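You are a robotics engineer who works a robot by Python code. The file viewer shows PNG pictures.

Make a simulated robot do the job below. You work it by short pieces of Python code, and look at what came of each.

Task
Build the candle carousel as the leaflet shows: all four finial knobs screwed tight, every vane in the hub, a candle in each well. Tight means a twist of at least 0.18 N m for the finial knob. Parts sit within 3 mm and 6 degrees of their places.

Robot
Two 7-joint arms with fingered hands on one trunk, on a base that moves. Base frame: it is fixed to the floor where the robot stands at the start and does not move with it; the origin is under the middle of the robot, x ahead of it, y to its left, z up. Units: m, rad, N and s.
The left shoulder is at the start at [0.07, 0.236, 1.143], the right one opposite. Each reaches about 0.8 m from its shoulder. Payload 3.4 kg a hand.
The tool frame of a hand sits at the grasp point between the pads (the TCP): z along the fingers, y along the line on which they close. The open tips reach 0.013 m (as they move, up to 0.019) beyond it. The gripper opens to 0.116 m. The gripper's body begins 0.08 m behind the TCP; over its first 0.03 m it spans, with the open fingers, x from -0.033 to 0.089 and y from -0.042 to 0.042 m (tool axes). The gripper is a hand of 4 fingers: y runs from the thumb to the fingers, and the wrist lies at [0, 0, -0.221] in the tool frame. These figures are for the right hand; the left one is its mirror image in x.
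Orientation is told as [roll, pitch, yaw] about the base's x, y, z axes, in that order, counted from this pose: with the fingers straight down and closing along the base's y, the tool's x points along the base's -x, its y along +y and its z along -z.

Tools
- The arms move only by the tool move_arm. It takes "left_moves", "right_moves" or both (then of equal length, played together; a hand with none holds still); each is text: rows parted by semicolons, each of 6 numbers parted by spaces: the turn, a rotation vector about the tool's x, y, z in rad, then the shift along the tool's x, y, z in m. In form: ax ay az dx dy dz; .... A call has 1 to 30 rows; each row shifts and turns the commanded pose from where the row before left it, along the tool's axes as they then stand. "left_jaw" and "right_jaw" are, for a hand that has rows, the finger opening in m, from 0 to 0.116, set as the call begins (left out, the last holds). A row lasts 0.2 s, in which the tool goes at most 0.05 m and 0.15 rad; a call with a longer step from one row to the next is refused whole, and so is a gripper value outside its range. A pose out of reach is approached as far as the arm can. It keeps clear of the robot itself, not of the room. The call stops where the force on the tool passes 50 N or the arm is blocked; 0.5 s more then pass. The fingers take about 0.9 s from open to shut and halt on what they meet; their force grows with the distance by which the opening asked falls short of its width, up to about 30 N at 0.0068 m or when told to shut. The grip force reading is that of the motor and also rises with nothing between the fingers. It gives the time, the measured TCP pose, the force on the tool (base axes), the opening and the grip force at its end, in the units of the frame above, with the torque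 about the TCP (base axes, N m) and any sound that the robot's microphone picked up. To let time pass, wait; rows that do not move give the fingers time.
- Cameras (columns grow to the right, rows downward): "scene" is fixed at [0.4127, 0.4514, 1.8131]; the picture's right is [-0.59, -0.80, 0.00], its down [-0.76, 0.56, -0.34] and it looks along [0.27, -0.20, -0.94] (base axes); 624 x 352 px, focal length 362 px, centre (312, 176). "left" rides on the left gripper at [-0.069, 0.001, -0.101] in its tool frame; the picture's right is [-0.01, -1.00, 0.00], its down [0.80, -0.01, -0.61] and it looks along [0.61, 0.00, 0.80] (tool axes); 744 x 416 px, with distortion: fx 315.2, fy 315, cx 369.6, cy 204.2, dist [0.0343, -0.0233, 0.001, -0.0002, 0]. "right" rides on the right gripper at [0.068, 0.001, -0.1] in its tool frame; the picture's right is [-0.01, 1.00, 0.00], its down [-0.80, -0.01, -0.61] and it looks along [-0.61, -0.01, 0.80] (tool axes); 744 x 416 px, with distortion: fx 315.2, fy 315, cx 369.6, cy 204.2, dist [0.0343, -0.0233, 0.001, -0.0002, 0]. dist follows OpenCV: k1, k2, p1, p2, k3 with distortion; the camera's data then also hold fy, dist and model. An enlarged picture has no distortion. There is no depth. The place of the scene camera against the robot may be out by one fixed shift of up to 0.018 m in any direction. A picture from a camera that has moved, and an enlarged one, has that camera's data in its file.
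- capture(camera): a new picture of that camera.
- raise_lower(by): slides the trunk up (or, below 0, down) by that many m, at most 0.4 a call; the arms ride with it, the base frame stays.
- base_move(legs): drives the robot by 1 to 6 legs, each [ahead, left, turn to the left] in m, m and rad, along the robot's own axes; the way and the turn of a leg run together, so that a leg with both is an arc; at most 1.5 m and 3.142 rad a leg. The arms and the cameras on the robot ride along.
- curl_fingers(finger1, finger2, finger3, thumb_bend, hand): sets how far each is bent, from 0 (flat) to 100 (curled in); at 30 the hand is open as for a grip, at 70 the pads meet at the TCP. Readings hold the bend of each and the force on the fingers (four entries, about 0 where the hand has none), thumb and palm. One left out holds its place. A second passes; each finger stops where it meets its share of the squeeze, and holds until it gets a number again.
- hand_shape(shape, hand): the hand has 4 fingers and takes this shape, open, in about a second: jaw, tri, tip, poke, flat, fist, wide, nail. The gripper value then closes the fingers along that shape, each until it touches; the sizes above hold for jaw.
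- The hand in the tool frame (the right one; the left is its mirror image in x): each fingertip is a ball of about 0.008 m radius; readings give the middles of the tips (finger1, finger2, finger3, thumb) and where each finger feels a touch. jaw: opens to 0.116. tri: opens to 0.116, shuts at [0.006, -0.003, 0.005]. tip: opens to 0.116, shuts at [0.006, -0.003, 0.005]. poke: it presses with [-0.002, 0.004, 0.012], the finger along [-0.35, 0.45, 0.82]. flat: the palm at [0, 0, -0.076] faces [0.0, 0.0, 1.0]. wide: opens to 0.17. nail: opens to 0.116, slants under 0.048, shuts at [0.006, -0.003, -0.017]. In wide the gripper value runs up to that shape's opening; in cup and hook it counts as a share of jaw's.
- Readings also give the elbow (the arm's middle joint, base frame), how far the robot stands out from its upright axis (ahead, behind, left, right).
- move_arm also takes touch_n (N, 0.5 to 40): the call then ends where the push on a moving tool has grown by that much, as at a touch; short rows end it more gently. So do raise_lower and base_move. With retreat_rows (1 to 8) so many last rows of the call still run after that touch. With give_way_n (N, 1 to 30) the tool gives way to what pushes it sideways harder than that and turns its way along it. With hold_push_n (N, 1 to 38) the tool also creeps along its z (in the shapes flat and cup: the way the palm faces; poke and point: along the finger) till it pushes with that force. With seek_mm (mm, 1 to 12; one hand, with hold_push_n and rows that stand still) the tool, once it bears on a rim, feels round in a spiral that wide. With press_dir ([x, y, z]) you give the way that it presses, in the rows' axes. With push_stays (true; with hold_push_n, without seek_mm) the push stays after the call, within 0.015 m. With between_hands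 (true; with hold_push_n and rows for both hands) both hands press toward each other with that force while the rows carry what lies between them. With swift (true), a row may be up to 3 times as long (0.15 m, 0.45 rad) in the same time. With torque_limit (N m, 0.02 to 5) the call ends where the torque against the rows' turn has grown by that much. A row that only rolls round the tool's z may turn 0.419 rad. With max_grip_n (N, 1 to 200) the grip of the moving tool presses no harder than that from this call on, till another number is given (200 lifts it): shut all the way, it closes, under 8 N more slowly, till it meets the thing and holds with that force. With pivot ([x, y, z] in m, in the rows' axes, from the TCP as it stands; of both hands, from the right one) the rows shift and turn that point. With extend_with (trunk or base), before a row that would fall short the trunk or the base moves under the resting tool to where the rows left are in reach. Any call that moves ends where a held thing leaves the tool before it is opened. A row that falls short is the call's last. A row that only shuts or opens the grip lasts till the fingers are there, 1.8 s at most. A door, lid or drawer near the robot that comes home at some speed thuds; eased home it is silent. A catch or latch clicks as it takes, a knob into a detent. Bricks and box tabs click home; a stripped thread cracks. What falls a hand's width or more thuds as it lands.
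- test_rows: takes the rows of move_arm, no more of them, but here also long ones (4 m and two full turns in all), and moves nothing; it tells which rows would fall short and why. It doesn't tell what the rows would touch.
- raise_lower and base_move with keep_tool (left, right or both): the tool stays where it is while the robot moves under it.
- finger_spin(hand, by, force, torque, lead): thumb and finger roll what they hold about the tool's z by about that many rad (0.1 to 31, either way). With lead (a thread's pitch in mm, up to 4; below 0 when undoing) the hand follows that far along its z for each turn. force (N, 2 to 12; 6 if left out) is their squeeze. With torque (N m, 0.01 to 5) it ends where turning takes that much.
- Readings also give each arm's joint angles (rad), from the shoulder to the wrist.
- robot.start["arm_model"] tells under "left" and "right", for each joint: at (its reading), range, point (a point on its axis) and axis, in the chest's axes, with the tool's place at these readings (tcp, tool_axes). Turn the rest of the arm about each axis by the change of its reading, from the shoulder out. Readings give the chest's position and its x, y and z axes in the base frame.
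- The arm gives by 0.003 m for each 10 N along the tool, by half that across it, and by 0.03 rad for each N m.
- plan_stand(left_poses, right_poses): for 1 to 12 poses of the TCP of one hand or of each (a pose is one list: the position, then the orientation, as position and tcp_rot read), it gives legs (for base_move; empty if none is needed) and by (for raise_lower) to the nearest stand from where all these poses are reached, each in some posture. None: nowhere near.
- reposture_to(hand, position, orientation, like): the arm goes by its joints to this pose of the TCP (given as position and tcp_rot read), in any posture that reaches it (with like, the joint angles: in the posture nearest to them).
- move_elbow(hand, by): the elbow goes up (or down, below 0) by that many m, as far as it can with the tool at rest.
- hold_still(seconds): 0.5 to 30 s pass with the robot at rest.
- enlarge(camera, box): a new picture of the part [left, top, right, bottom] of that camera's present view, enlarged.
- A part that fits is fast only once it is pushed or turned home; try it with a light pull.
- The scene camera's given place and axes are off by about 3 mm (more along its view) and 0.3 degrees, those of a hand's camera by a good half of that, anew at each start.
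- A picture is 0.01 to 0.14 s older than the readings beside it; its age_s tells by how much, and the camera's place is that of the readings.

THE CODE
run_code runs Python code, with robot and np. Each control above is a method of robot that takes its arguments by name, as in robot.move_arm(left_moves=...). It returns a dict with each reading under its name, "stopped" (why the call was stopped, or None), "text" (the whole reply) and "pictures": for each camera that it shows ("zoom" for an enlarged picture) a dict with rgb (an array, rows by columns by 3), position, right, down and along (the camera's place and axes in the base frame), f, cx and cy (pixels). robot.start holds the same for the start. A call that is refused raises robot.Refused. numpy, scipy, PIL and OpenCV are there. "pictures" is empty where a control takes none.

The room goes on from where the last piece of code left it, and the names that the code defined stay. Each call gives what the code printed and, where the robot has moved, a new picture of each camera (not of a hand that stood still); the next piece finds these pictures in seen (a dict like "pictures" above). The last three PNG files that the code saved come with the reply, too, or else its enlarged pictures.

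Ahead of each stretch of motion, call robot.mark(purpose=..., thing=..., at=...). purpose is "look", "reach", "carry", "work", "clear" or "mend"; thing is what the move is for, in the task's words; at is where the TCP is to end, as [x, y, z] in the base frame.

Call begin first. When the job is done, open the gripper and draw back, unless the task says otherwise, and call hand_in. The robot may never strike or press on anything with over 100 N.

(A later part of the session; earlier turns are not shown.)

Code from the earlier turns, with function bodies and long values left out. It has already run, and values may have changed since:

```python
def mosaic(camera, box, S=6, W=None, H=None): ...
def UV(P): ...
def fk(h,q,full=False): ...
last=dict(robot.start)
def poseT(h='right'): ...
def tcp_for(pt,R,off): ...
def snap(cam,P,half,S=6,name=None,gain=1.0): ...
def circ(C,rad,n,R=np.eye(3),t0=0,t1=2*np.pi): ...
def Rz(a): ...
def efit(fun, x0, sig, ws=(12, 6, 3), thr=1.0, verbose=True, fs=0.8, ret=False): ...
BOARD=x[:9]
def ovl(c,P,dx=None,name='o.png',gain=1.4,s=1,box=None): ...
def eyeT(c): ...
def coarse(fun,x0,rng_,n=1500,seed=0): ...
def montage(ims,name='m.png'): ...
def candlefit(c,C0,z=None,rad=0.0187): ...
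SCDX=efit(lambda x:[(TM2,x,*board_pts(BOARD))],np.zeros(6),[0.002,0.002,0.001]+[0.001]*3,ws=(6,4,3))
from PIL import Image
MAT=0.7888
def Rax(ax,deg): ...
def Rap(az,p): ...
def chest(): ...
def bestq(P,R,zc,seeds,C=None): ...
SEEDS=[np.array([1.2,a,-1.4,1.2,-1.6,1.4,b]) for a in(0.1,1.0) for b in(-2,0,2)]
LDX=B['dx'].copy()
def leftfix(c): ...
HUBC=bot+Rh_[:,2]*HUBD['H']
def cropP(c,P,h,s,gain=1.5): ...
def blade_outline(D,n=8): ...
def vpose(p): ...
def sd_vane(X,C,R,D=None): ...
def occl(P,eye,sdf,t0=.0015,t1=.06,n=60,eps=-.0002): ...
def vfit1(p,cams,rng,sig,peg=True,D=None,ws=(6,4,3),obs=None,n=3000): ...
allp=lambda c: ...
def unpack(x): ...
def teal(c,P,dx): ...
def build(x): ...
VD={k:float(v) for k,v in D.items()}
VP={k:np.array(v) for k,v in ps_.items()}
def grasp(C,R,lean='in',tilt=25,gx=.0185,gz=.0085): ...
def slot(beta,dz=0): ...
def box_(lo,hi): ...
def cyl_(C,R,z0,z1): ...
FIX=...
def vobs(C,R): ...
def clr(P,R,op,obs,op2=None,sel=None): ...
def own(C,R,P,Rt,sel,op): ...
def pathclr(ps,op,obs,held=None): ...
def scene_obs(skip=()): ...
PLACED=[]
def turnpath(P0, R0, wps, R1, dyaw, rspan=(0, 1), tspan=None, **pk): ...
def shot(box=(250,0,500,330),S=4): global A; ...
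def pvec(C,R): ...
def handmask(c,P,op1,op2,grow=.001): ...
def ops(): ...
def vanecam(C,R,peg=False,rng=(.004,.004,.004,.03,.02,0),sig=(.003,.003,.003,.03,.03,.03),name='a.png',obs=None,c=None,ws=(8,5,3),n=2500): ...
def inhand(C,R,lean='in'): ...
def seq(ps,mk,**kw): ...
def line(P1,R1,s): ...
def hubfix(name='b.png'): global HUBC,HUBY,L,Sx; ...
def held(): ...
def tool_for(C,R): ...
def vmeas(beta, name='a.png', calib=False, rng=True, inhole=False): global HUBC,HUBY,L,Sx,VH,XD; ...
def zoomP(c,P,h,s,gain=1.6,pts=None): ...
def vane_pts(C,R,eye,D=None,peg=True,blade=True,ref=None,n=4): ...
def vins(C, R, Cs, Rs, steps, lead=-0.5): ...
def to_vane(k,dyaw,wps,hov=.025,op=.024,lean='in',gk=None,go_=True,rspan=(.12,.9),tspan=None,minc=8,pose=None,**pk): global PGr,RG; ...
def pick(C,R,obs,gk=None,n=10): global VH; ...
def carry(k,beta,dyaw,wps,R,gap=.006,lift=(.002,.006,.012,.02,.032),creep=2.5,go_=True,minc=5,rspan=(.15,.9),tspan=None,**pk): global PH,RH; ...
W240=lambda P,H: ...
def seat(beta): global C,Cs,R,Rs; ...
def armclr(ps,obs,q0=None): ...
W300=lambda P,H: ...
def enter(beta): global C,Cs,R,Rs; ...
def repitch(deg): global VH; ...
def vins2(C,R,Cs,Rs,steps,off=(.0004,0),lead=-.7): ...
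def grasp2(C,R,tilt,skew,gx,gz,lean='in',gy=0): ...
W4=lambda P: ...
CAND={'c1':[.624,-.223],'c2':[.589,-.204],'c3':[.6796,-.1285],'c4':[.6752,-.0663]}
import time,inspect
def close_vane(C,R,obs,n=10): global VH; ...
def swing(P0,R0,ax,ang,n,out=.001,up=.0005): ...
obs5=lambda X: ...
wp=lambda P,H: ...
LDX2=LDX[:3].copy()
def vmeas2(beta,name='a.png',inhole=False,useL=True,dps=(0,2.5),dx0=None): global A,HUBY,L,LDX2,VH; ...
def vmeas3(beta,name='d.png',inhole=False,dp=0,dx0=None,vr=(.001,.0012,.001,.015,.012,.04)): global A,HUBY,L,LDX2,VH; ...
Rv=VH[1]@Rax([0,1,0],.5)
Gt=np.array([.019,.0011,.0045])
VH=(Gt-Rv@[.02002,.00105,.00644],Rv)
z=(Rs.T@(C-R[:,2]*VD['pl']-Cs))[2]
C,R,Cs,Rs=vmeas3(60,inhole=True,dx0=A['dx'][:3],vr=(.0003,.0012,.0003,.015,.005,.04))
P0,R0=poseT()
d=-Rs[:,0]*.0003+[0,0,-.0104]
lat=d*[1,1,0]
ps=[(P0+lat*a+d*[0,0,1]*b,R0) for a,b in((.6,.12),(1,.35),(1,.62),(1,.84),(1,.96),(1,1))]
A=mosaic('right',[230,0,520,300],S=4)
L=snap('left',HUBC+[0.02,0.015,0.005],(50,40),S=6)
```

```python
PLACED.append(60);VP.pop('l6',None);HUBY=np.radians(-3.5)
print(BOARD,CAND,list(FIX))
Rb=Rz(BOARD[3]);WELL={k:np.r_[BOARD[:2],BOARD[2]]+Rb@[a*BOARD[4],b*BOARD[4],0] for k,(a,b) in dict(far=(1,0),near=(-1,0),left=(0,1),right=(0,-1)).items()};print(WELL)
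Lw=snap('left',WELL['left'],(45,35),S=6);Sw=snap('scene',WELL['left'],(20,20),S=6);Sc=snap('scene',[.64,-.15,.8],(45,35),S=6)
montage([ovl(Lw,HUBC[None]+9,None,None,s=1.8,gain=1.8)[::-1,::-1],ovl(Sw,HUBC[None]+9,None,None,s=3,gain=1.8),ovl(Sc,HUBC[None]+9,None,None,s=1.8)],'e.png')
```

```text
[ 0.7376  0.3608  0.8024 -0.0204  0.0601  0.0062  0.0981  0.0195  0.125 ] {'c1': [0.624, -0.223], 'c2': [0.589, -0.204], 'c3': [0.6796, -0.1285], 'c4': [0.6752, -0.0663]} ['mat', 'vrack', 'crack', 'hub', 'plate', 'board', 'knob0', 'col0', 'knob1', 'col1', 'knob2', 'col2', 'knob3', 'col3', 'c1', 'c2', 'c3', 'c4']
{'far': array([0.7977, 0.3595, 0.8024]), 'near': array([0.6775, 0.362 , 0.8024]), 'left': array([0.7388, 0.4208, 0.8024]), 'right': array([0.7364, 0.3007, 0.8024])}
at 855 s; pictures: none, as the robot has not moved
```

View /workdir/runs/start0/e.png

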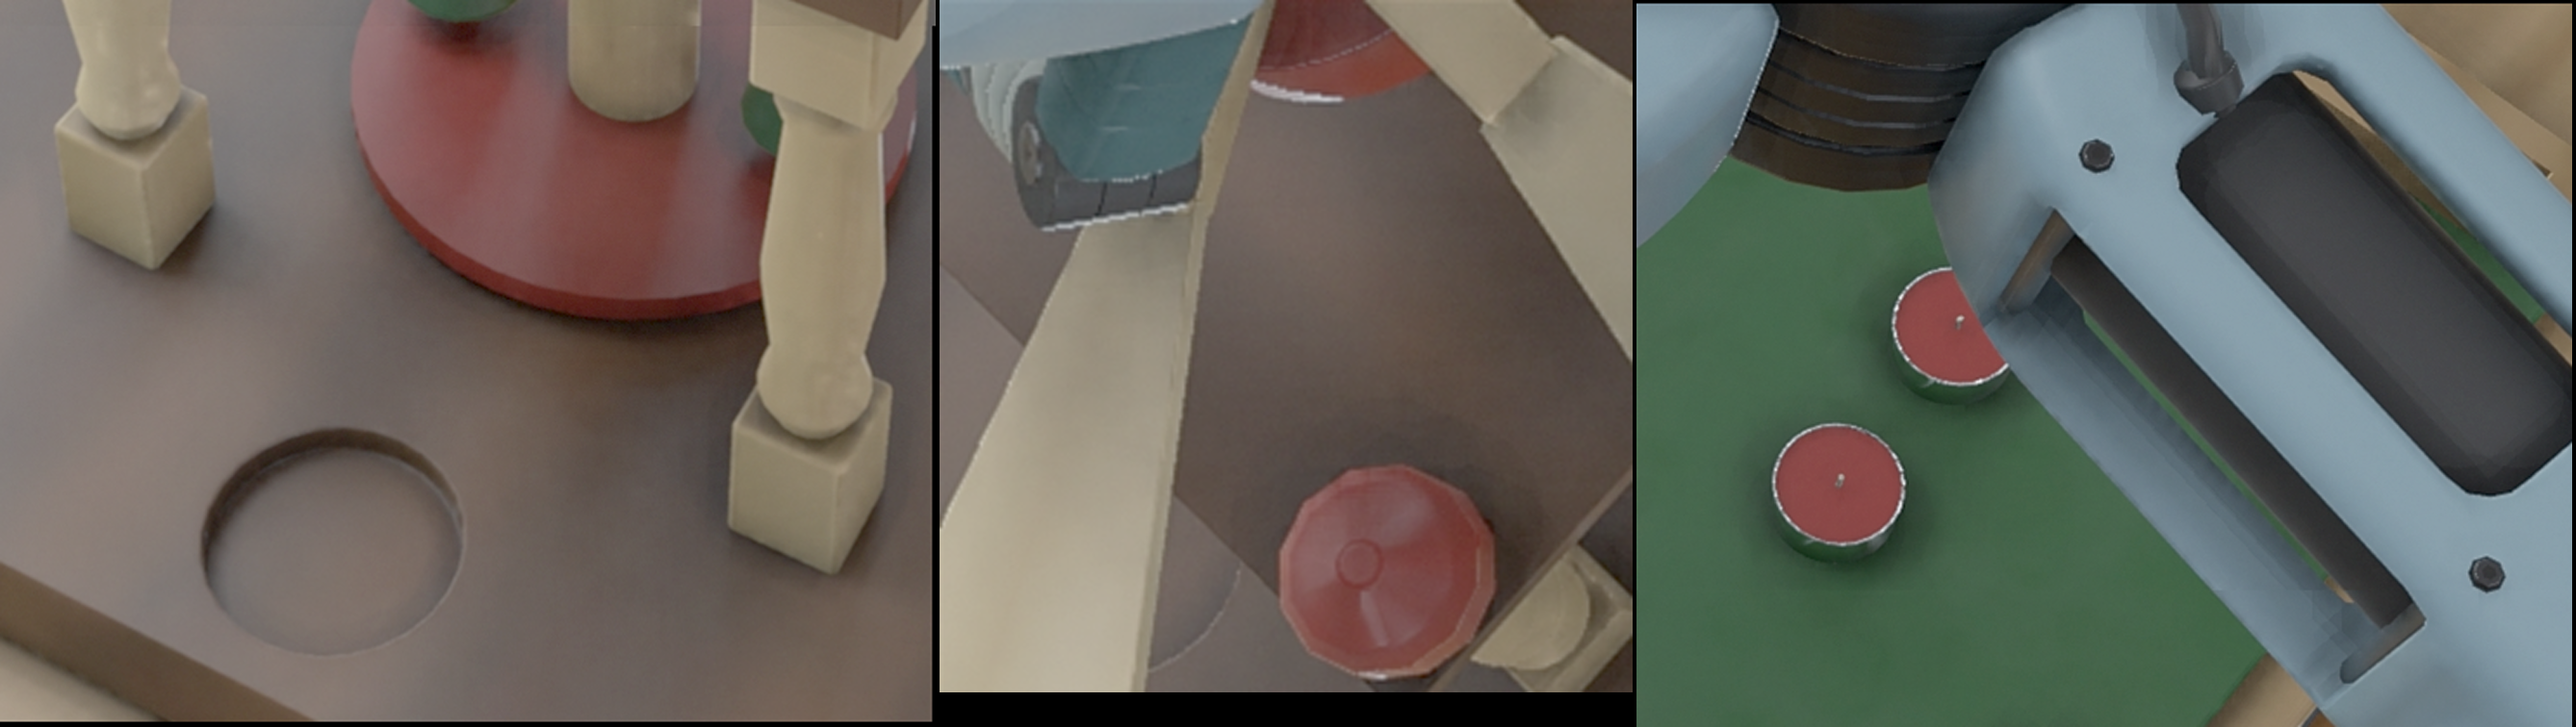

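```python
WELL={k:np.r_[BOARD[:2],BOARD[2]]+Rb@[a*BOARD[6],b*BOARD[6],0] for k,(a,b) in dict(far=(1,0),near=(-1,0),left=(0,1),right=(0,-1)).items()};print(WELL)
Lw=snap('left',[.74,.42,.81],(75,70),S=6);ldx=np.r_[LDX2,LDX[3:]];e=eyeT(Lw);print('eye',e)
a=np.arctan2(*(e-WELL['left'])[1::-1])
def f(x):
    Cc=WELL['left']+[x[0],x[1],0];P1,T1=circ(Cc,x[2],60);P2,T2=circ(Cc-[0,0,x[3]],x[2],24,np.eye(3),a+np.pi-1.1,a+np.pi+1.1);return [(Lw,ldx,np.r_[P1,P2],np.r_[T1,T2])]
x=coarse(f,[0,0,.0195,.006],(.005,.005,.001,.003),n=1500);x=efit(f,x,[.003,.003,.001,.002],ws=(4,3,2));print(x*1000)
Pp=f(x)[0][2];TT=np.r_[BOARD[:2],.8024]
ring=np.concatenate([circ(TT+[0,0,.012],rr,24)[0] for rr in(.035,.05)])
Image.fromarray(ovl(Lw,np.r_[Pp,ring,TT+[[.035+.005*i,0,.012] for i in range(4)]],ldx,None,s=1.5,gain=1.8)[::-1,::-1]).save('e.png')
Sc['dx']=SCDX
for k in('c3','c4'): print(k,candlefit(Sc,np.r_[CAND[k],MAT+.016]))
for k in FIX:
    if k in('col0','plate','knob0','board','hub','c1'): print(k,[c.cell_contents for c in FIX[k].__closure__])
```

```text
{'far': array([0.8357, 0.3588, 0.8024]), 'near': array([0.6395, 0.3628, 0.8024]), 'left': array([0.7396, 0.4589, 0.8024]), 'right': array([0.7356, 0.2627, 0.8024])}
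eye [0.5753 0.7096 1.2278]
efit n 83 inl 79 med 0.34
[-1.1853  0.4485 19.6264  4.5353]
efit n 32 inl 20 med 0.6
c3 [ 0.6807 -0.128   0.8048]
efit n 40 inl 26 med 0.39
c4 [ 0.6753 -0.0664  0.8048]
hub [array([0.7391, 0.3598, 1.0122]), 0.029, np.float64(0.9801946807422619), np.float64(1.012194680742262)]
plate [array([0.8138, 0.4346, 0.9301]), array([0.6638, 0.2846, 0.921 ])]
board [array([0.865 , 0.488 , 0.8024]), array([0.61 , 0.233, 0.78 ])]
knob0 [array([0.8001, 0.4183, 0.9301]), 0.0137, 0.93, 0.959]
col0 [array([0.8001, 0.4183, 0.9301]), 0.0135, 0.8, 0.922]
c1 [[0.624, -0.223], 0.019, 0.788, 0.812]
at 855 s; pictures: e.png
```

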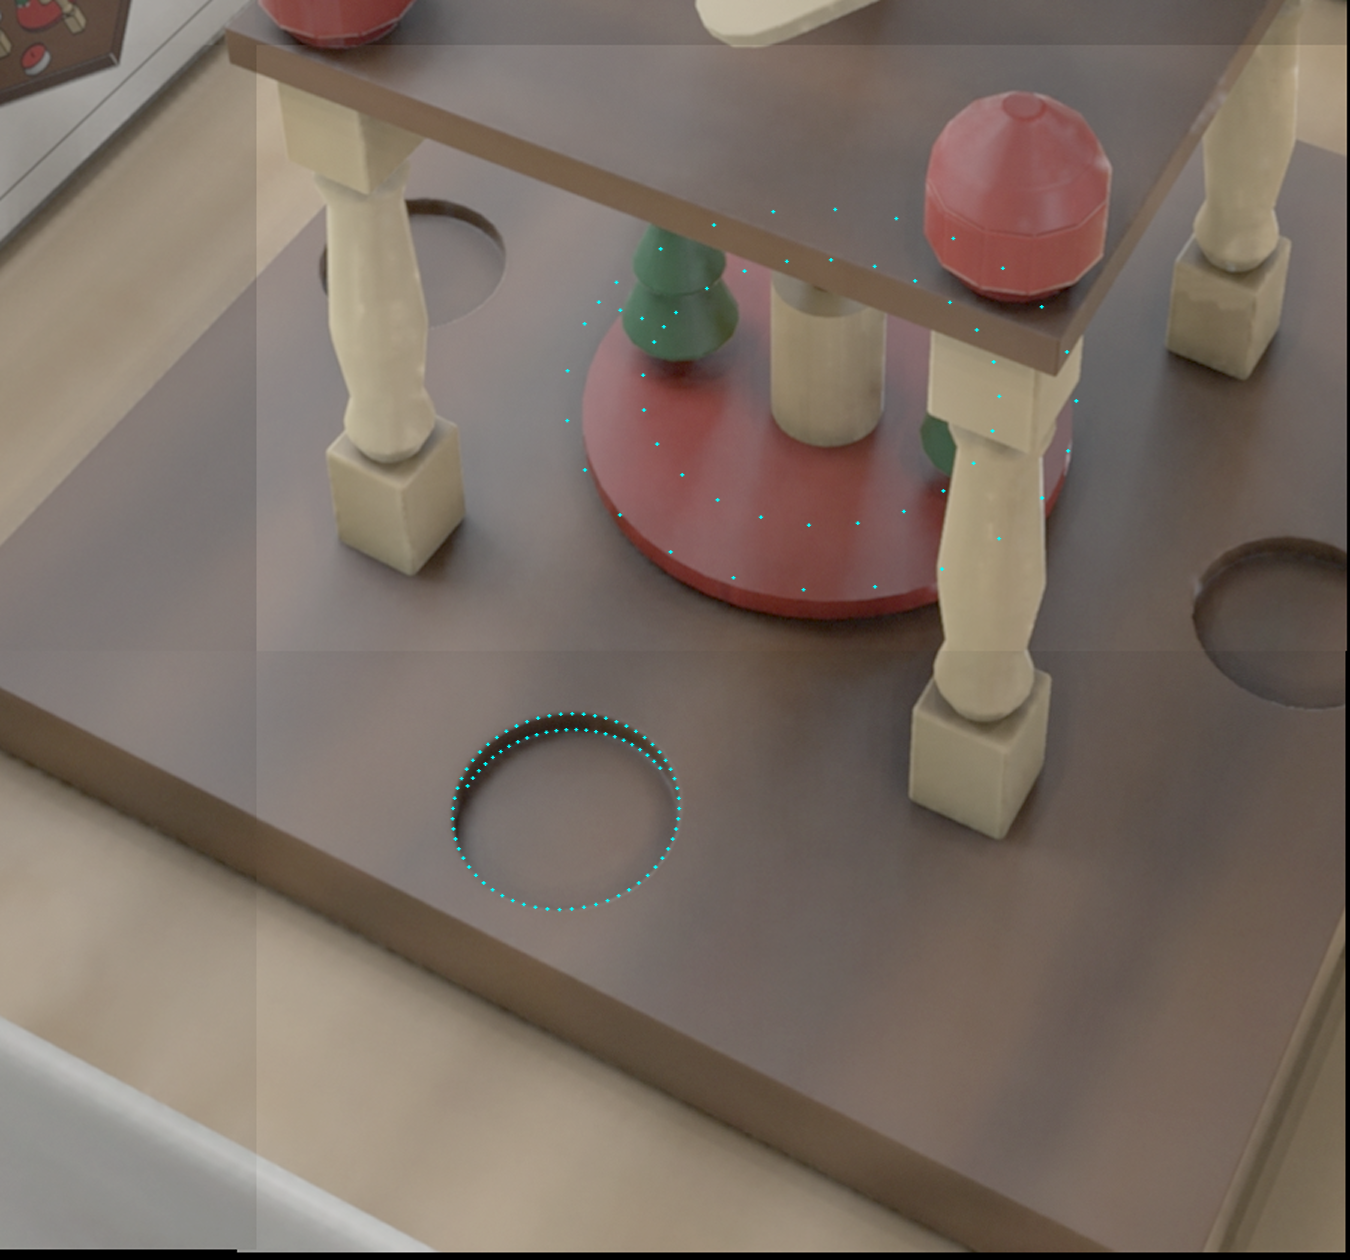

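View /workdir/runs/start0/e.png

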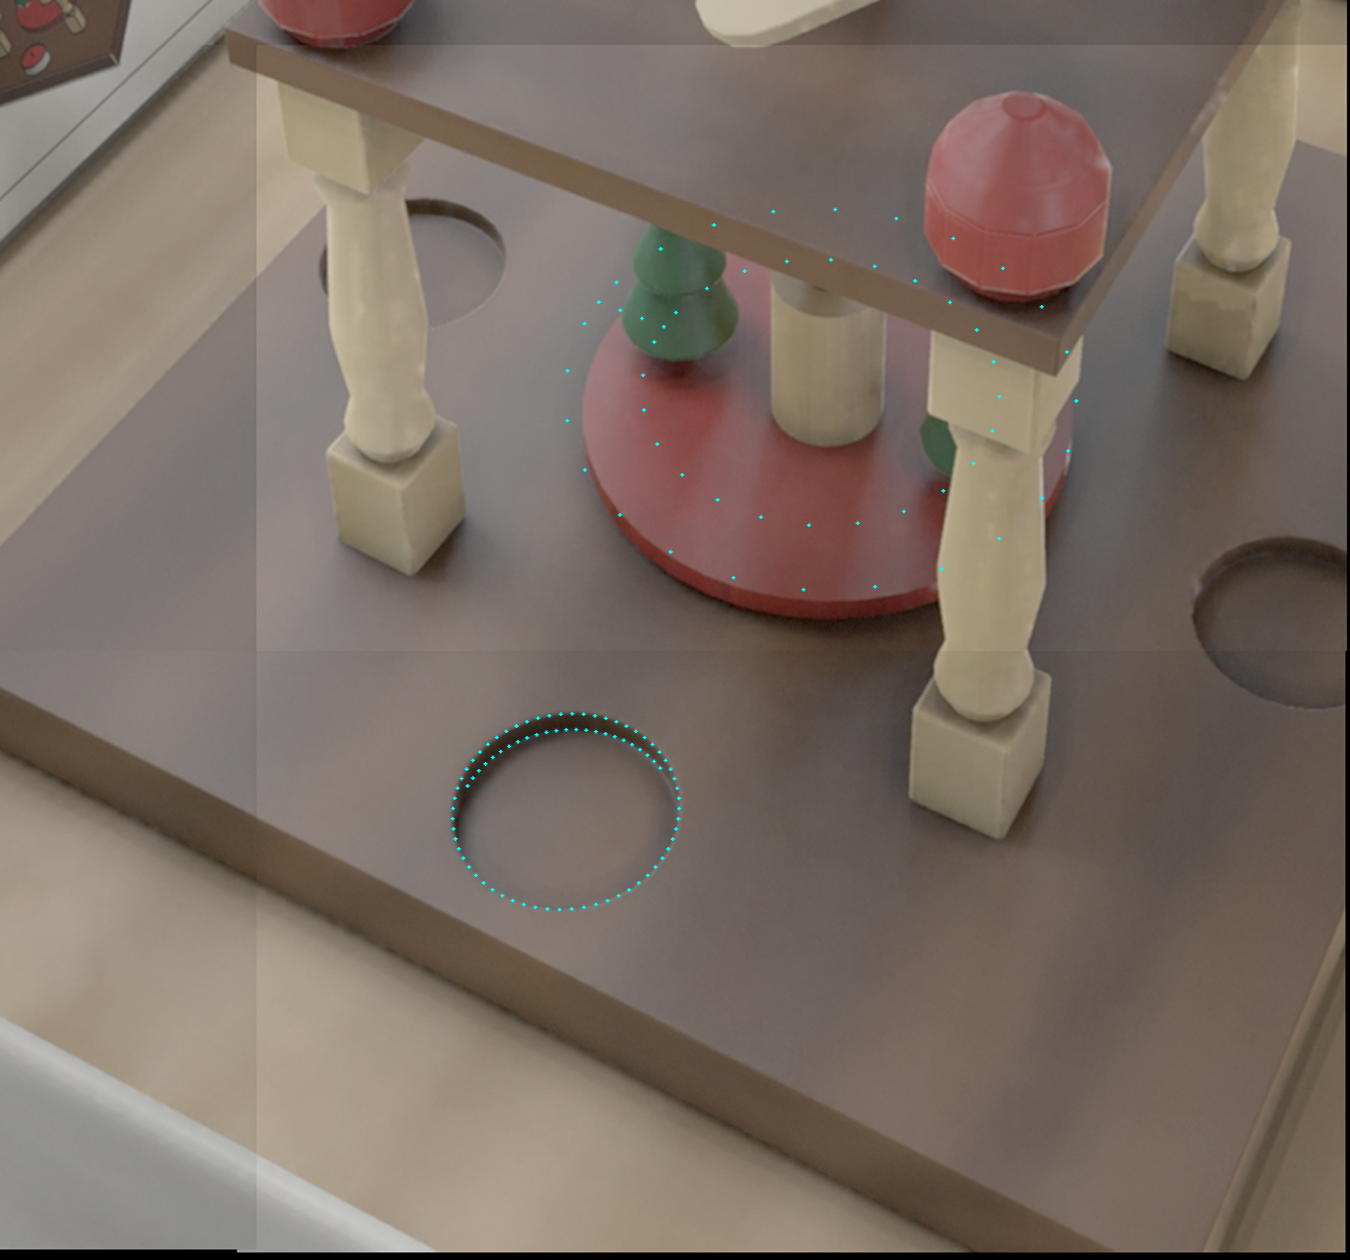

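```python
def leaf(X):
    a=np.array([.933,.785]);b=np.array([1.075,1.06]);d=(b-a)/np.linalg.norm(b-a);Y=X[:,[0,2]]-a;t=np.clip(Y@d,0,np.linalg.norm(b-a));dd=np.linalg.norm(Y-t[:,None]*d,axis=1);dv=np.maximum(0,np.maximum(.09-X[:,1],X[:,1]-.53));return np.hypot(dd,dv)
FIX['leaf']=leaf;FIX['turn']=cyl_(BOARD[:2],.049,.8,.815);FIX['trees']=cyl_(BOARD[:2],.044,.8,.86)
FIX['basket']=box_([.5,.555,.78],[1.2,1.0,.875]);FIX['table']=box_([.52,-.6,.7],[1.3,1,.781])
FIX['rest1']=cyl_([.5747,-.0396],.016,.78,.812);FIX['rest2']=cyl_([.5747,-.1596],.016,.78,.812)
def cgrasp(B,az,p,h=.0115):
    Rt=Rap(az,p);return tcp_for(np.array(B)+[0,0,h],Rt,[-.019 if p>0 else .019,.0005,.0045]),Rt
def armq(q,obs,zc=None):
    C0,Ax=chest()
    if zc: C0=C0+[0,0,zc-C0[2]]
    pts=fk('right',q,1)[2];E,Wr=UV(C0+Ax@pts[3]),UV(C0+Ax@pts[5]);X=E+(Wr-E)*np.linspace(0,1,12)[:,None];d={k:(f(X).min()-.055)*1000 for k,f in obs.items()};k=min(d,key=d.get);return round(d[k]),k,E.round(3)
ob={k:v for k,v in scene_obs().items() if k not in('board','mat','table')}
t0=time.time()
for w,azs in(('right',range(30,151,30)),('near',range(-45,91,15)),('far',range(75,166,15)),('left',range(-75,16,15))):
    for az in azs:
        s=''
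        for p in(35,45,55):
            P,Rt=cgrasp(WELL[w]-[0,0,.002],az,p);c=clr(P,Rt,.05,ob);k=next(iter(c));c2=clr(P,Rt,.035,ob,op2=0,sel=-1);k2=next(iter(c2))
            if min(c[k],c2[k2])<0: s+=f' | p{p} {k}{c[k]:.0f}';continue
            b=bestq(P,Rt,1.2,SEEDS[:3])
            s+=f' | p{p} {k}{c[k]:.0f} '+('noIK' if b is None else f'm{b[0]:.2f} q7 {b[1][6]:.1f} q6 {b[1][5]:.1f} q4 {b[1][3]:.1f} arm{armq(b[1],ob,1.2)[:2]}')
        print(w,az,s)
print(time.time()-t0)
```

```text
right 30  | p35 col3-11 | p45 col3-11 | p55 col3-9
right 60  | p35 col3-4 | p45 col3-2 | p55 col34 m0.46 q7 -1.8 q6 0.6 q4 2.1 arm(99, 'vrack')
right 90  | p35 col33 m0.66 q7 -2.2 q6 0.8 q4 1.8 arm(47, 'v300') | p45 col35 m0.55 q7 -2.4 q6 0.8 q4 1.8 arm(79, 'v300') | p55 col36 m0.27 q7 -2.7 q6 0.9 q4 1.8 arm(102, 'vrack')
right 120  | p35 col1-1 | p45 col1-0 | p55 col14 m0.32 q7 2.7 q6 1.0 q4 1.3 arm(91, 'v300')
right 150  | p35 col1-9 | p45 col1-11 | p55 col1-10
near -45  | p35 trees-2 | p45 col2-4 | p55 col2-3
near -30  | p35 col2-3 | p45 col20 m0.07 q7 1.0 q6 1.9 q4 1.6 arm(3, 'v180') | p55 col26 noIK
near -15  | p35 col22 m0.23 q7 0.8 q6 1.7 q4 1.8 arm(3, 'v180') | p45 col27 m0.14 q7 0.9 q6 1.9 q4 1.8 arm(19, 'v180') | p55 col210 m0.04 q7 0.9 q6 2.0 q4 1.7 arm(31, 'v180')
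near 0  | p35 col24 m0.30 q7 0.7 q6 1.6 q4 1.9 arm(16, 'v180') | p45 col26 m0.21 q7 0.8 q6 1.7 q4 1.9 arm(36, 'v180') | p55 col28 m0.12 q7 0.9 q6 1.9 q4 1.9 arm(39, 'v240')
near 15  | p35 col23 m0.31 q7 0.6 q6 1.4 q4 2.0 arm(26, 'v180') | p45 col26 m0.18 q7 0.8 q6 1.5 q4 2.0 arm(46, 'v240') | p55 col211 m0.09 q7 0.9 q6 1.7 q4 2.0 arm(49, 'v240')
near 30  | p35 col3-0 | p45 col32 m0.09 q7 0.8 q6 1.3 q4 2.1 arm(52, 'v240') | p55 col37 noIK
near 45  | p35 trees-1 | p45 col3-1 | p55 col3-2
near 60  | p35 col3-8 | p45 col3-9 | p55 col3-8
near 75  | p35 v240-13 | p45 col3-11 | p55 col3-15
near 90  | p35 v240-38 | p45 col3-20 | p55 col3-21
far 75  | p35 v300-40 | p45 col1-23 | p55 col1-23
far 90  | p35 v300-23 | p45 col1-20 | p55 col1-22
far 105  | p35 plate-14 | p45 col1-13 | p55 col1-17
far 120  | p35 col1-10 | p45 col1-10 | p55 col1-9
far 135  | p35 trees-2 | p45 col1-3 | p55 col1-4
far 150  | p35 col1-2 | p45 col1-0 | p55 leaf-26
far 165  | p35 col01 noIK | p45 leaf-5 | p55 leaf-41
left -75  | p35 col21 noIK | p45 basket4 noIK | p55 basket-14
left -60  | p35 col2-2 | p45 col20 noIK | p55 basket-12
left -45  | p35 trees-1 | p45 col2-3 | p55 basket-8
left -30  | p35 col2-10 | p45 col2-10 | p55 col2-8
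left -15  | p35 plate-11 | p45 col2-13 | p55 col2-17
left 0  | p35 col2-20 | p45 col2-19 | p55 col2-22
left 15  | p35 knob2-24 | p45 col2-24 | p55 col2-24
4.6812756061553955
at 855 s; pictures: none, as the robot has not moved
```

```python
print({k:v for k,v in last.items() if k not in('pictures','text') and not k.startswith('right') and not k.startswith('left')})
print(last['text'][:2500])
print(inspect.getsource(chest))
Sx=mosaic('scene',[100,190,460,352],S=4);Sx['kind']='scene';Sx['dx']=SCDX
g=np.array([[u,v,z] for u in np.arange(.45,.96,.05) for v,z in((.555,.87),)]+[[.52,v,.781] for v in np.arange(-.1,.7,.05)])
Image.fromarray(ovl(Sx,g,SCDX,None,gain=1.6)).save('e.png')
c=robot.capture(camera='left')['pictures']['left'];Image.fromarray(c['rgb'][::-1,::-1]).resize((1488,832)).save('f.png')
```

```text
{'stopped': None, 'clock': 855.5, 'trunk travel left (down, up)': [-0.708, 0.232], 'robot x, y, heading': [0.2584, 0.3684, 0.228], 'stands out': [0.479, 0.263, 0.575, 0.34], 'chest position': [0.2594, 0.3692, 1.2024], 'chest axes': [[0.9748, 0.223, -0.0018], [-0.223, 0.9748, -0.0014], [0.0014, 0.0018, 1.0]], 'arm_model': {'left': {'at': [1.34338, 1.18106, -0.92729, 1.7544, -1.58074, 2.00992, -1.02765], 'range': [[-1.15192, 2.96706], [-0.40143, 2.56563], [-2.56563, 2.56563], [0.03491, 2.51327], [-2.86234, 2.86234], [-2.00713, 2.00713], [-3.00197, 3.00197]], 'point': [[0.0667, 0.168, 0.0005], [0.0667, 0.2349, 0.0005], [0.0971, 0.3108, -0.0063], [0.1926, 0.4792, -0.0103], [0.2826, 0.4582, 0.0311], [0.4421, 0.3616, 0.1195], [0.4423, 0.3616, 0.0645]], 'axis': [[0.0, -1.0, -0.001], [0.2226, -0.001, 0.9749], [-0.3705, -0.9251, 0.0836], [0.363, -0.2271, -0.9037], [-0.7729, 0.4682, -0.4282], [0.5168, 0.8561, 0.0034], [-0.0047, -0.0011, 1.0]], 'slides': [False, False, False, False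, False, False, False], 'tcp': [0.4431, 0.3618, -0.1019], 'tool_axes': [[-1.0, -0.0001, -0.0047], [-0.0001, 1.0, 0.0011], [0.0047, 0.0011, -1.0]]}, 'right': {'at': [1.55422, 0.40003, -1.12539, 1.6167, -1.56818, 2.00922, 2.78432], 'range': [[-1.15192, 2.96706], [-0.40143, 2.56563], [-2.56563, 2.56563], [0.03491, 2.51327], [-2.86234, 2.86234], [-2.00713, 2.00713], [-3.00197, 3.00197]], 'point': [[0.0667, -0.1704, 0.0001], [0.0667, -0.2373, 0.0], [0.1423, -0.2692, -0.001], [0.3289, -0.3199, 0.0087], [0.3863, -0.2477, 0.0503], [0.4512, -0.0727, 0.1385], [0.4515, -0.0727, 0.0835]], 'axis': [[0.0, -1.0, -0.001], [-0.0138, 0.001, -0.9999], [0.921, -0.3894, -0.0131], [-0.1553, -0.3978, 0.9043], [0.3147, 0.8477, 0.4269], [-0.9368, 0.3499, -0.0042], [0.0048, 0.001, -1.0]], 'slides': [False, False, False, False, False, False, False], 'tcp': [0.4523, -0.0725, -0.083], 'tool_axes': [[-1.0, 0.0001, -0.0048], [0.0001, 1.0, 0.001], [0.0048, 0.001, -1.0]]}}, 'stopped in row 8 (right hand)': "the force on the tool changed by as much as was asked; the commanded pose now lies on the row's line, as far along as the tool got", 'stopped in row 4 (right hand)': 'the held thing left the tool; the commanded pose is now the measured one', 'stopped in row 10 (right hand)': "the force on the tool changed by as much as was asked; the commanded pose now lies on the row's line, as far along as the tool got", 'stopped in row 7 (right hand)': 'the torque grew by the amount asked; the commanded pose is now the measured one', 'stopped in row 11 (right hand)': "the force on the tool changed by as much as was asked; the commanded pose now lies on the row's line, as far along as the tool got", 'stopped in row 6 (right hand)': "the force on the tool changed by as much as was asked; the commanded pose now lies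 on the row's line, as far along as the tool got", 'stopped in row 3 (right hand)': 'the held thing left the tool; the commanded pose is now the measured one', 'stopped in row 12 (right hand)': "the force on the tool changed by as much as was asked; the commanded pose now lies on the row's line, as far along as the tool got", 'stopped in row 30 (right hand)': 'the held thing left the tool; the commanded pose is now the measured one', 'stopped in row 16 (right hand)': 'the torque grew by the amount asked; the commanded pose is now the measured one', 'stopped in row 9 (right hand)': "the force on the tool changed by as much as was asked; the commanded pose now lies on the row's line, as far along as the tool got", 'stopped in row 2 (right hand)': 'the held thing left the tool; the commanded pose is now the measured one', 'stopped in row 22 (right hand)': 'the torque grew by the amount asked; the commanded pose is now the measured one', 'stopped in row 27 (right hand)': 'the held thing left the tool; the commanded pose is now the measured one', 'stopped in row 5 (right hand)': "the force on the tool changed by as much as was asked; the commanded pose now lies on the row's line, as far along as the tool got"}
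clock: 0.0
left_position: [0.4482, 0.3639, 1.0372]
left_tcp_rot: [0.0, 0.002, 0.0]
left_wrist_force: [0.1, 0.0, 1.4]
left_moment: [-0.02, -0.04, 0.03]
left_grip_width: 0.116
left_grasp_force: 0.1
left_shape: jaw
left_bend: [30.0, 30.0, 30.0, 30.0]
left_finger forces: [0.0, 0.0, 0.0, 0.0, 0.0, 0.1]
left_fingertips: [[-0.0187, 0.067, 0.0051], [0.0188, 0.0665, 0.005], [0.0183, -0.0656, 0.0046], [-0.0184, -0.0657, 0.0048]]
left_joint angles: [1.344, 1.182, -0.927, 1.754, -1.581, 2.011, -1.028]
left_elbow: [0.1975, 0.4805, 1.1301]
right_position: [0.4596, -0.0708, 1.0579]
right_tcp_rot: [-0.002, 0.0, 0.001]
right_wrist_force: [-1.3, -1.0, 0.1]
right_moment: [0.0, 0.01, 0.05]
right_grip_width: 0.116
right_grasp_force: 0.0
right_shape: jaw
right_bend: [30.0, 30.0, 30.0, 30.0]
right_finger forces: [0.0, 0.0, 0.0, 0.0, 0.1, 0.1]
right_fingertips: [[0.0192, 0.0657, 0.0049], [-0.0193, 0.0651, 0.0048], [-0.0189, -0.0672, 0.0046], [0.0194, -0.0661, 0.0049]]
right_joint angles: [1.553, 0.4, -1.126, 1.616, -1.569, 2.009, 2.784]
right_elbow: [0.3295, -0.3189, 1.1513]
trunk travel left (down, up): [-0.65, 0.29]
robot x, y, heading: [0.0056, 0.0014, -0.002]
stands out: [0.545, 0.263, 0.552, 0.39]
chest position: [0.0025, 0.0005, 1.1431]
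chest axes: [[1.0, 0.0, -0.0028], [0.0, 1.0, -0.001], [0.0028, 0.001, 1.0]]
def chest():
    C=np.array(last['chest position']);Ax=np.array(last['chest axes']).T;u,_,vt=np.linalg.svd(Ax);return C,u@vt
at 855 s; pictures: e.png, f.png
```

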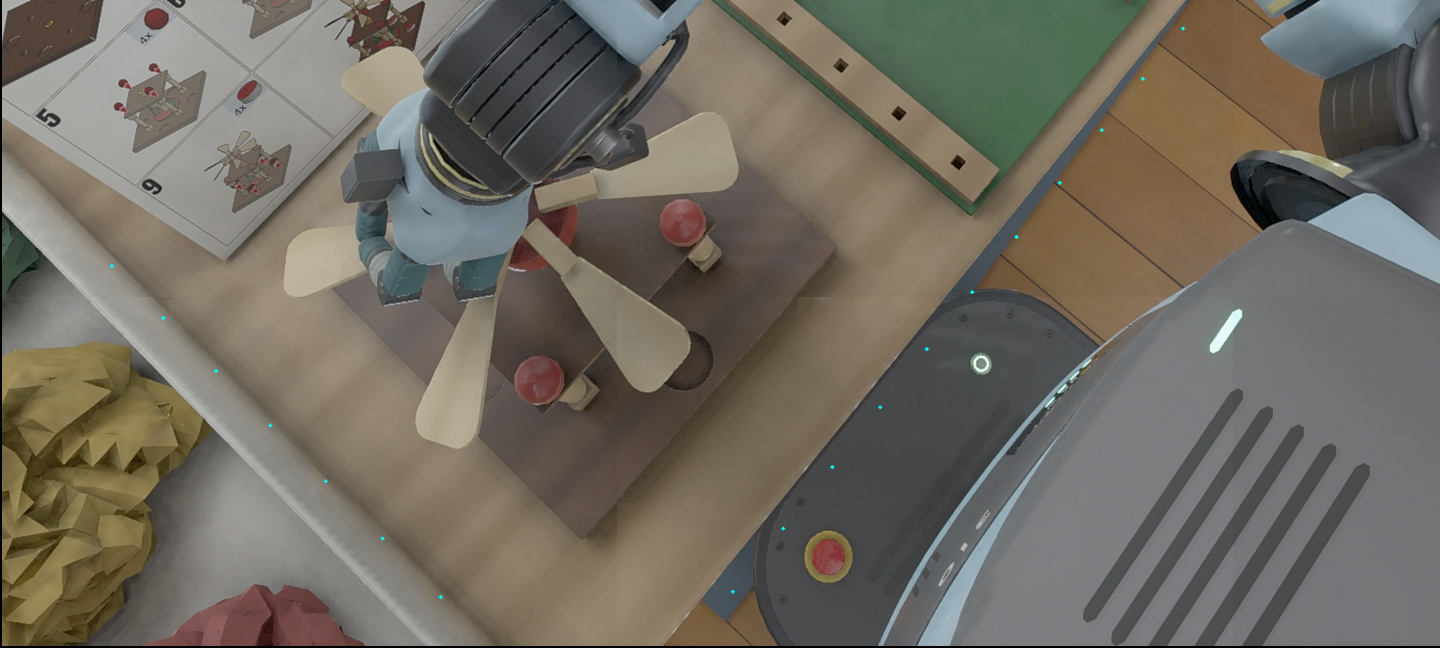

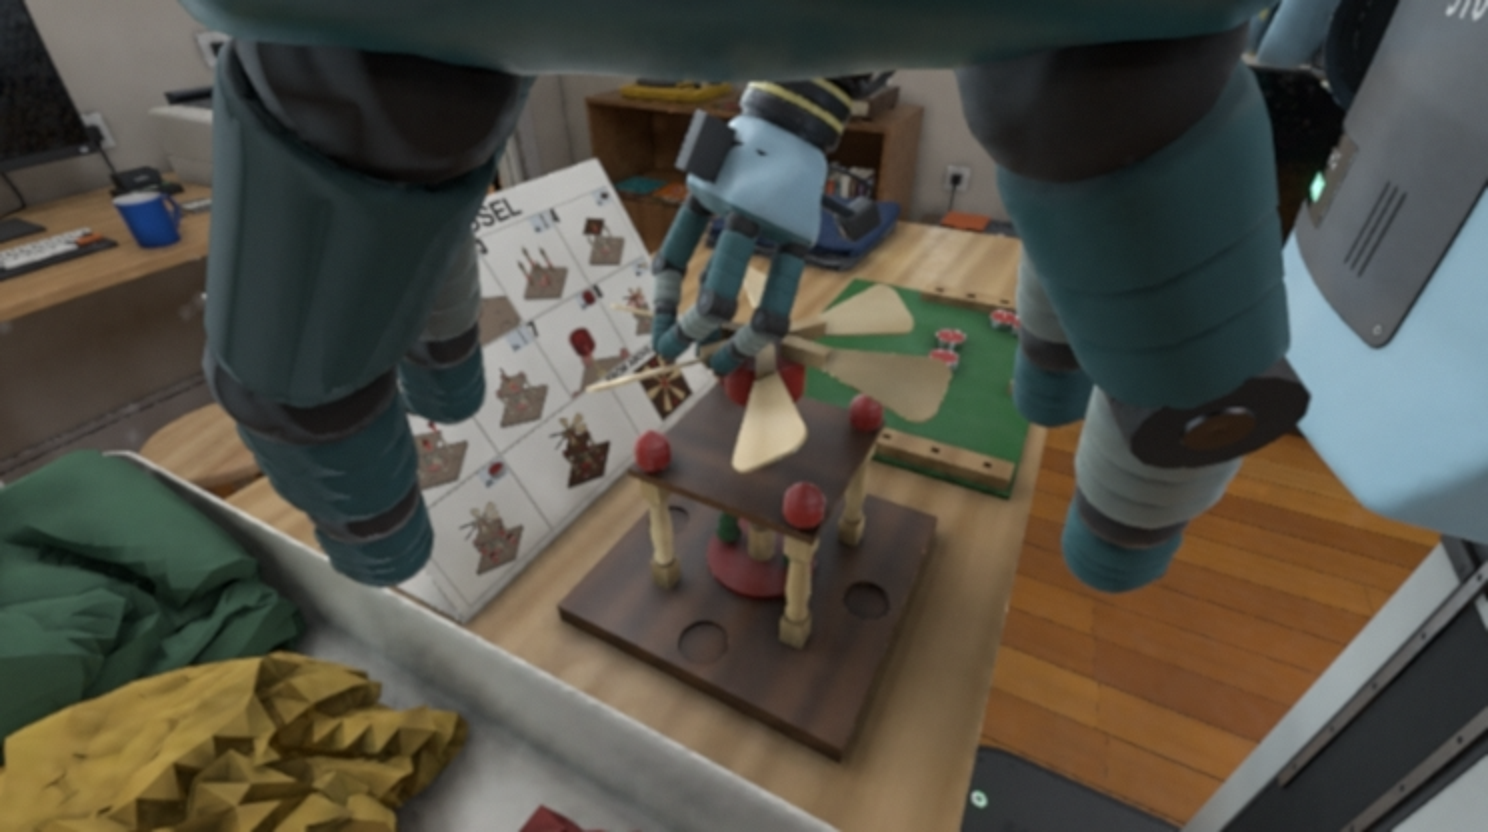

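```python
def colsd(c):
    c=np.array(c);b1=box_([c[0]-.0095,c[1]-.0095,.79],[c[0]+.0095,c[1]+.0095,.825]);b2=box_([c[0]-.0095,c[1]-.0095,.899],[c[0]+.0095,c[1]+.0095,.922]);s=cyl_(c,.0086,.8,.92)
    return lambda X:np.minimum(np.minimum(b1(X),b2(X)),s(X))
for i,(a,b) in enumerate(((1,1),(1,-1),(-1,1),(-1,-1))):
    c=BOARD[:2]+(Rb@[a*.0601,b*.0601,0])[:2];old=[x.cell_contents for x in FIX['knob%d'%i].__closure__][0];print(i,c,old);FIX['col%d'%i]=colsd((c+old[:2])/2)
t1,t2=cyl_(BOARD[:2]+[.031,0],.014,.8,.86),cyl_(BOARD[:2]-[.031,0],.014,.8,.86);FIX['trees']=lambda X:np.minimum(t1(X),t2(X))
ob={k:v for k,v in scene_obs().items() if k not in('board','mat','table')}
for w,azs in(('right',range(-120,-59,15)),('near',range(165,241,15)),('far',range(-75,-14,10)),('left',range(105,166,10))):
    for az in azs:
        s=''
        for p in(28,35,42,50,60,70):
            P,Rt=cgrasp(WELL[w]-[0,0,.002],az,-p);c=clr(P,Rt,.044,ob);k=next(iter(c));c2=clr(P,Rt,.035,ob,op2=0,sel=1);k2=next(iter(c2))
            s+=f' | p{p} {k} {c[k]:.0f} ({c2[k2]:.0f})'
        print(w,az,s)
```

```text
0 [0.7989 0.4196] [0.8001 0.4183 0.9301]
1 [0.7965 0.2994] [0.7975 0.2983 0.9301]
2 [0.6788 0.4221] [0.6801 0.4209 0.9301]
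3 [0.6763 0.3019] [0.6775 0.3009 0.9301]
right -120  | p28 v240 1 (1) | p35 col3 3 (14) | p42 col3 4 (15) | p50 col3 8 (17) | p60 vrack -2 (-2) | p70 vrack -23 (-23)
right -105  | p28 col3 2 (11) | p35 col3 7 (15) | p42 col1 11 (19) | p50 col1 14 (19) | p60 vrack -2 (-2) | p70 vrack -24 (-24)
right -90  | p28 col1 8 (13) | p35 col1 11 (18) | p42 col1 14 (23) | p50 col3 15 (19) | p60 vrack -2 (-2) | p70 vrack -24 (-24)
right -75  | p28 col1 2 (5) | p35 col1 6 (15) | p42 col1 10 (18) | p50 col3 14 (19) | p60 vrack -2 (-2) | p70 vrack -24 (-24)
right -60  | p28 v300 -7 (-7) | p35 col1 3 (14) | p42 col1 4 (15) | p50 col1 6 (16) | p60 vrack -2 (-2) | p70 vrack -22 (-22)
near 165  | p28 v180 -1 (-1) | p35 col2 8 (12) | p42 col3 12 (14) | p50 col3 14 (18) | p60 col2 19 (23) | p70 col2 22 (26)
near 180  | p28 v180 1 (1) | p35 col2 12 (15) | p42 col2 14 (17) | p50 col2 16 (21) | p60 col2 18 (26) | p70 col3 21 (28)
near 195  | p28 v180 -1 (-1) | p35 col3 6 (11) | p42 col3 12 (14) | p50 col2 15 (17) | p60 col3 18 (22) | p70 col3 21 (26)
near 210  | p28 v180 -2 (-2) | p35 col3 4 (14) | p42 col3 4 (15) | p50 col3 8 (17) | p60 col3 14 (20) | p70 col3 17 (20)
near 225  | p28 plate -2 (-2) | p35 trees 0 (6) | p42 trees 2 (8) | p50 col3 2 (10) | p60 col3 2 (11) | p70 col3 6 (12)
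near 240  | p28 plate -8 (-8) | p35 col3 -4 (-2) | p42 col3 -5 (-3) | p50 col3 -5 (-3) | p60 col3 -4 (-2) | p70 col3 -5 (-1)
far -75  | p28 plate -17 (-17) | p35 plate -13 (-13) | p42 plate -9 (-9) | p50 col1 -9 (-8) | p60 col1 -13 (-11) | p70 col1 -14 (-12)
far -65  | p28 plate -12 (-12) | p35 plate -6 (-6) | p42 col1 -6 (-4) | p50 col1 -7 (-5) | p60 col1 -6 (-4) | p70 col1 -6 (-4)
far -55  | p28 plate -8 (-8) | p35 col1 -1 (-1) | p42 col1 -0 (1) | p50 col1 1 (3) | p60 col1 -1 (4) | p70 leaf -21 (-21)
far -45  | p28 v0 -8 (-8) | p35 trees 0 (5) | p42 trees 2 (10) | p50 col1 2 (12) | p60 leaf -17 (-17) | p70 leaf -44 (-44)
far -35  | p28 v0 -7 (-7) | p35 trees 3 (11) | p42 col1 4 (14) | p50 leaf -4 (-4) | p60 leaf -35 (-35) | p70 leaf -56 (-56)
far -25  | p28 v0 -5 (-5) | p35 col1 4 (12) | p42 leaf 5 (5) | p50 leaf -16 (-16) | p60 leaf -49 (-49) | p70 leaf -40 (-40)
far -15  | p28 v0 -1 (-1) | p35 col1 7 (12) | p42 leaf 0 (0) | p50 leaf -24 (-24) | p60 leaf -58 (-58) | p70 leaf -30 (-30)
left 105  | p28 basket -8 (-8) | p35 basket -21 (-21) | p42 basket -35 (-35) | p50 basket -41 (-41) | p60 basket -44 (-44) | p70 basket -42 (-42)
left 115  | p28 basket -8 (-8) | p35 basket -21 (-21) | p42 basket -30 (-30) | p50 basket -35 (-35) | p60 basket -38 (-38) | p70 basket -37 (-37)
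left 125  | p28 v120 -7 (-7) | p35 basket -15 (-15) | p42 basket -21 (-21) | p50 basket -25 (-25) | p60 basket -28 (-28) | p70 basket -34 (-34)
left 135  | p28 v120 -14 (-14) | p35 basket -4 (-4) | p42 basket -8 (-8) | p50 basket -12 (-12) | p60 basket -14 (-14) | p70 basket -30 (-30)
left 145  | p28 v120 -20 (-20) | p35 col2 -3 (-1) | p42 col2 -2 (-1) | p50 col2 -1 (1) | p60 basket -8 (-8) | p70 basket -30 (-30)
left 155  | p28 v120 -28 (-28) | p35 plate -5 (-5) | p42 col2 -8 (-6) | p50 col2 -9 (-7) | p60 col2 -8 (-7) | p70 basket -28 (-28)
left 165  | p28 v120 -36 (-36) | p35 plate -12 (-12) | p42 plate -8 (-8) | p50 col2 -10 (-8) | p60 col2 -14 (-12) | p70 col2 -16 (-14)
at 855 s; pictures: none, as the robot has not moved
```

```python
Lb=mosaic('left',[300,0,700,200],S=3);Lb['kind']='left';Lb['dx']=np.r_[LDX2,LDX[3:]]
Sb=mosaic('scene',[90,200,250,352],S=6);Sb['kind']='scene';Sb['dx']=SCDX
g=np.array([[u,v,z] for u in np.arange(.55,.96,.05) for v,z in((.555,.87),(.575,.87))])
montage([ovl(Lb,g,Lb['dx'],None,gain=1.3),ovl(Sb,g,SCDX,None,gain=1.3)],'e.png');print(Lb['rgb'].shape,Sb['rgb'].shape)
```

```text
(600, 1200, 3) (912, 960, 3)
at 855 s; pictures: none, as the robot has not moved
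```

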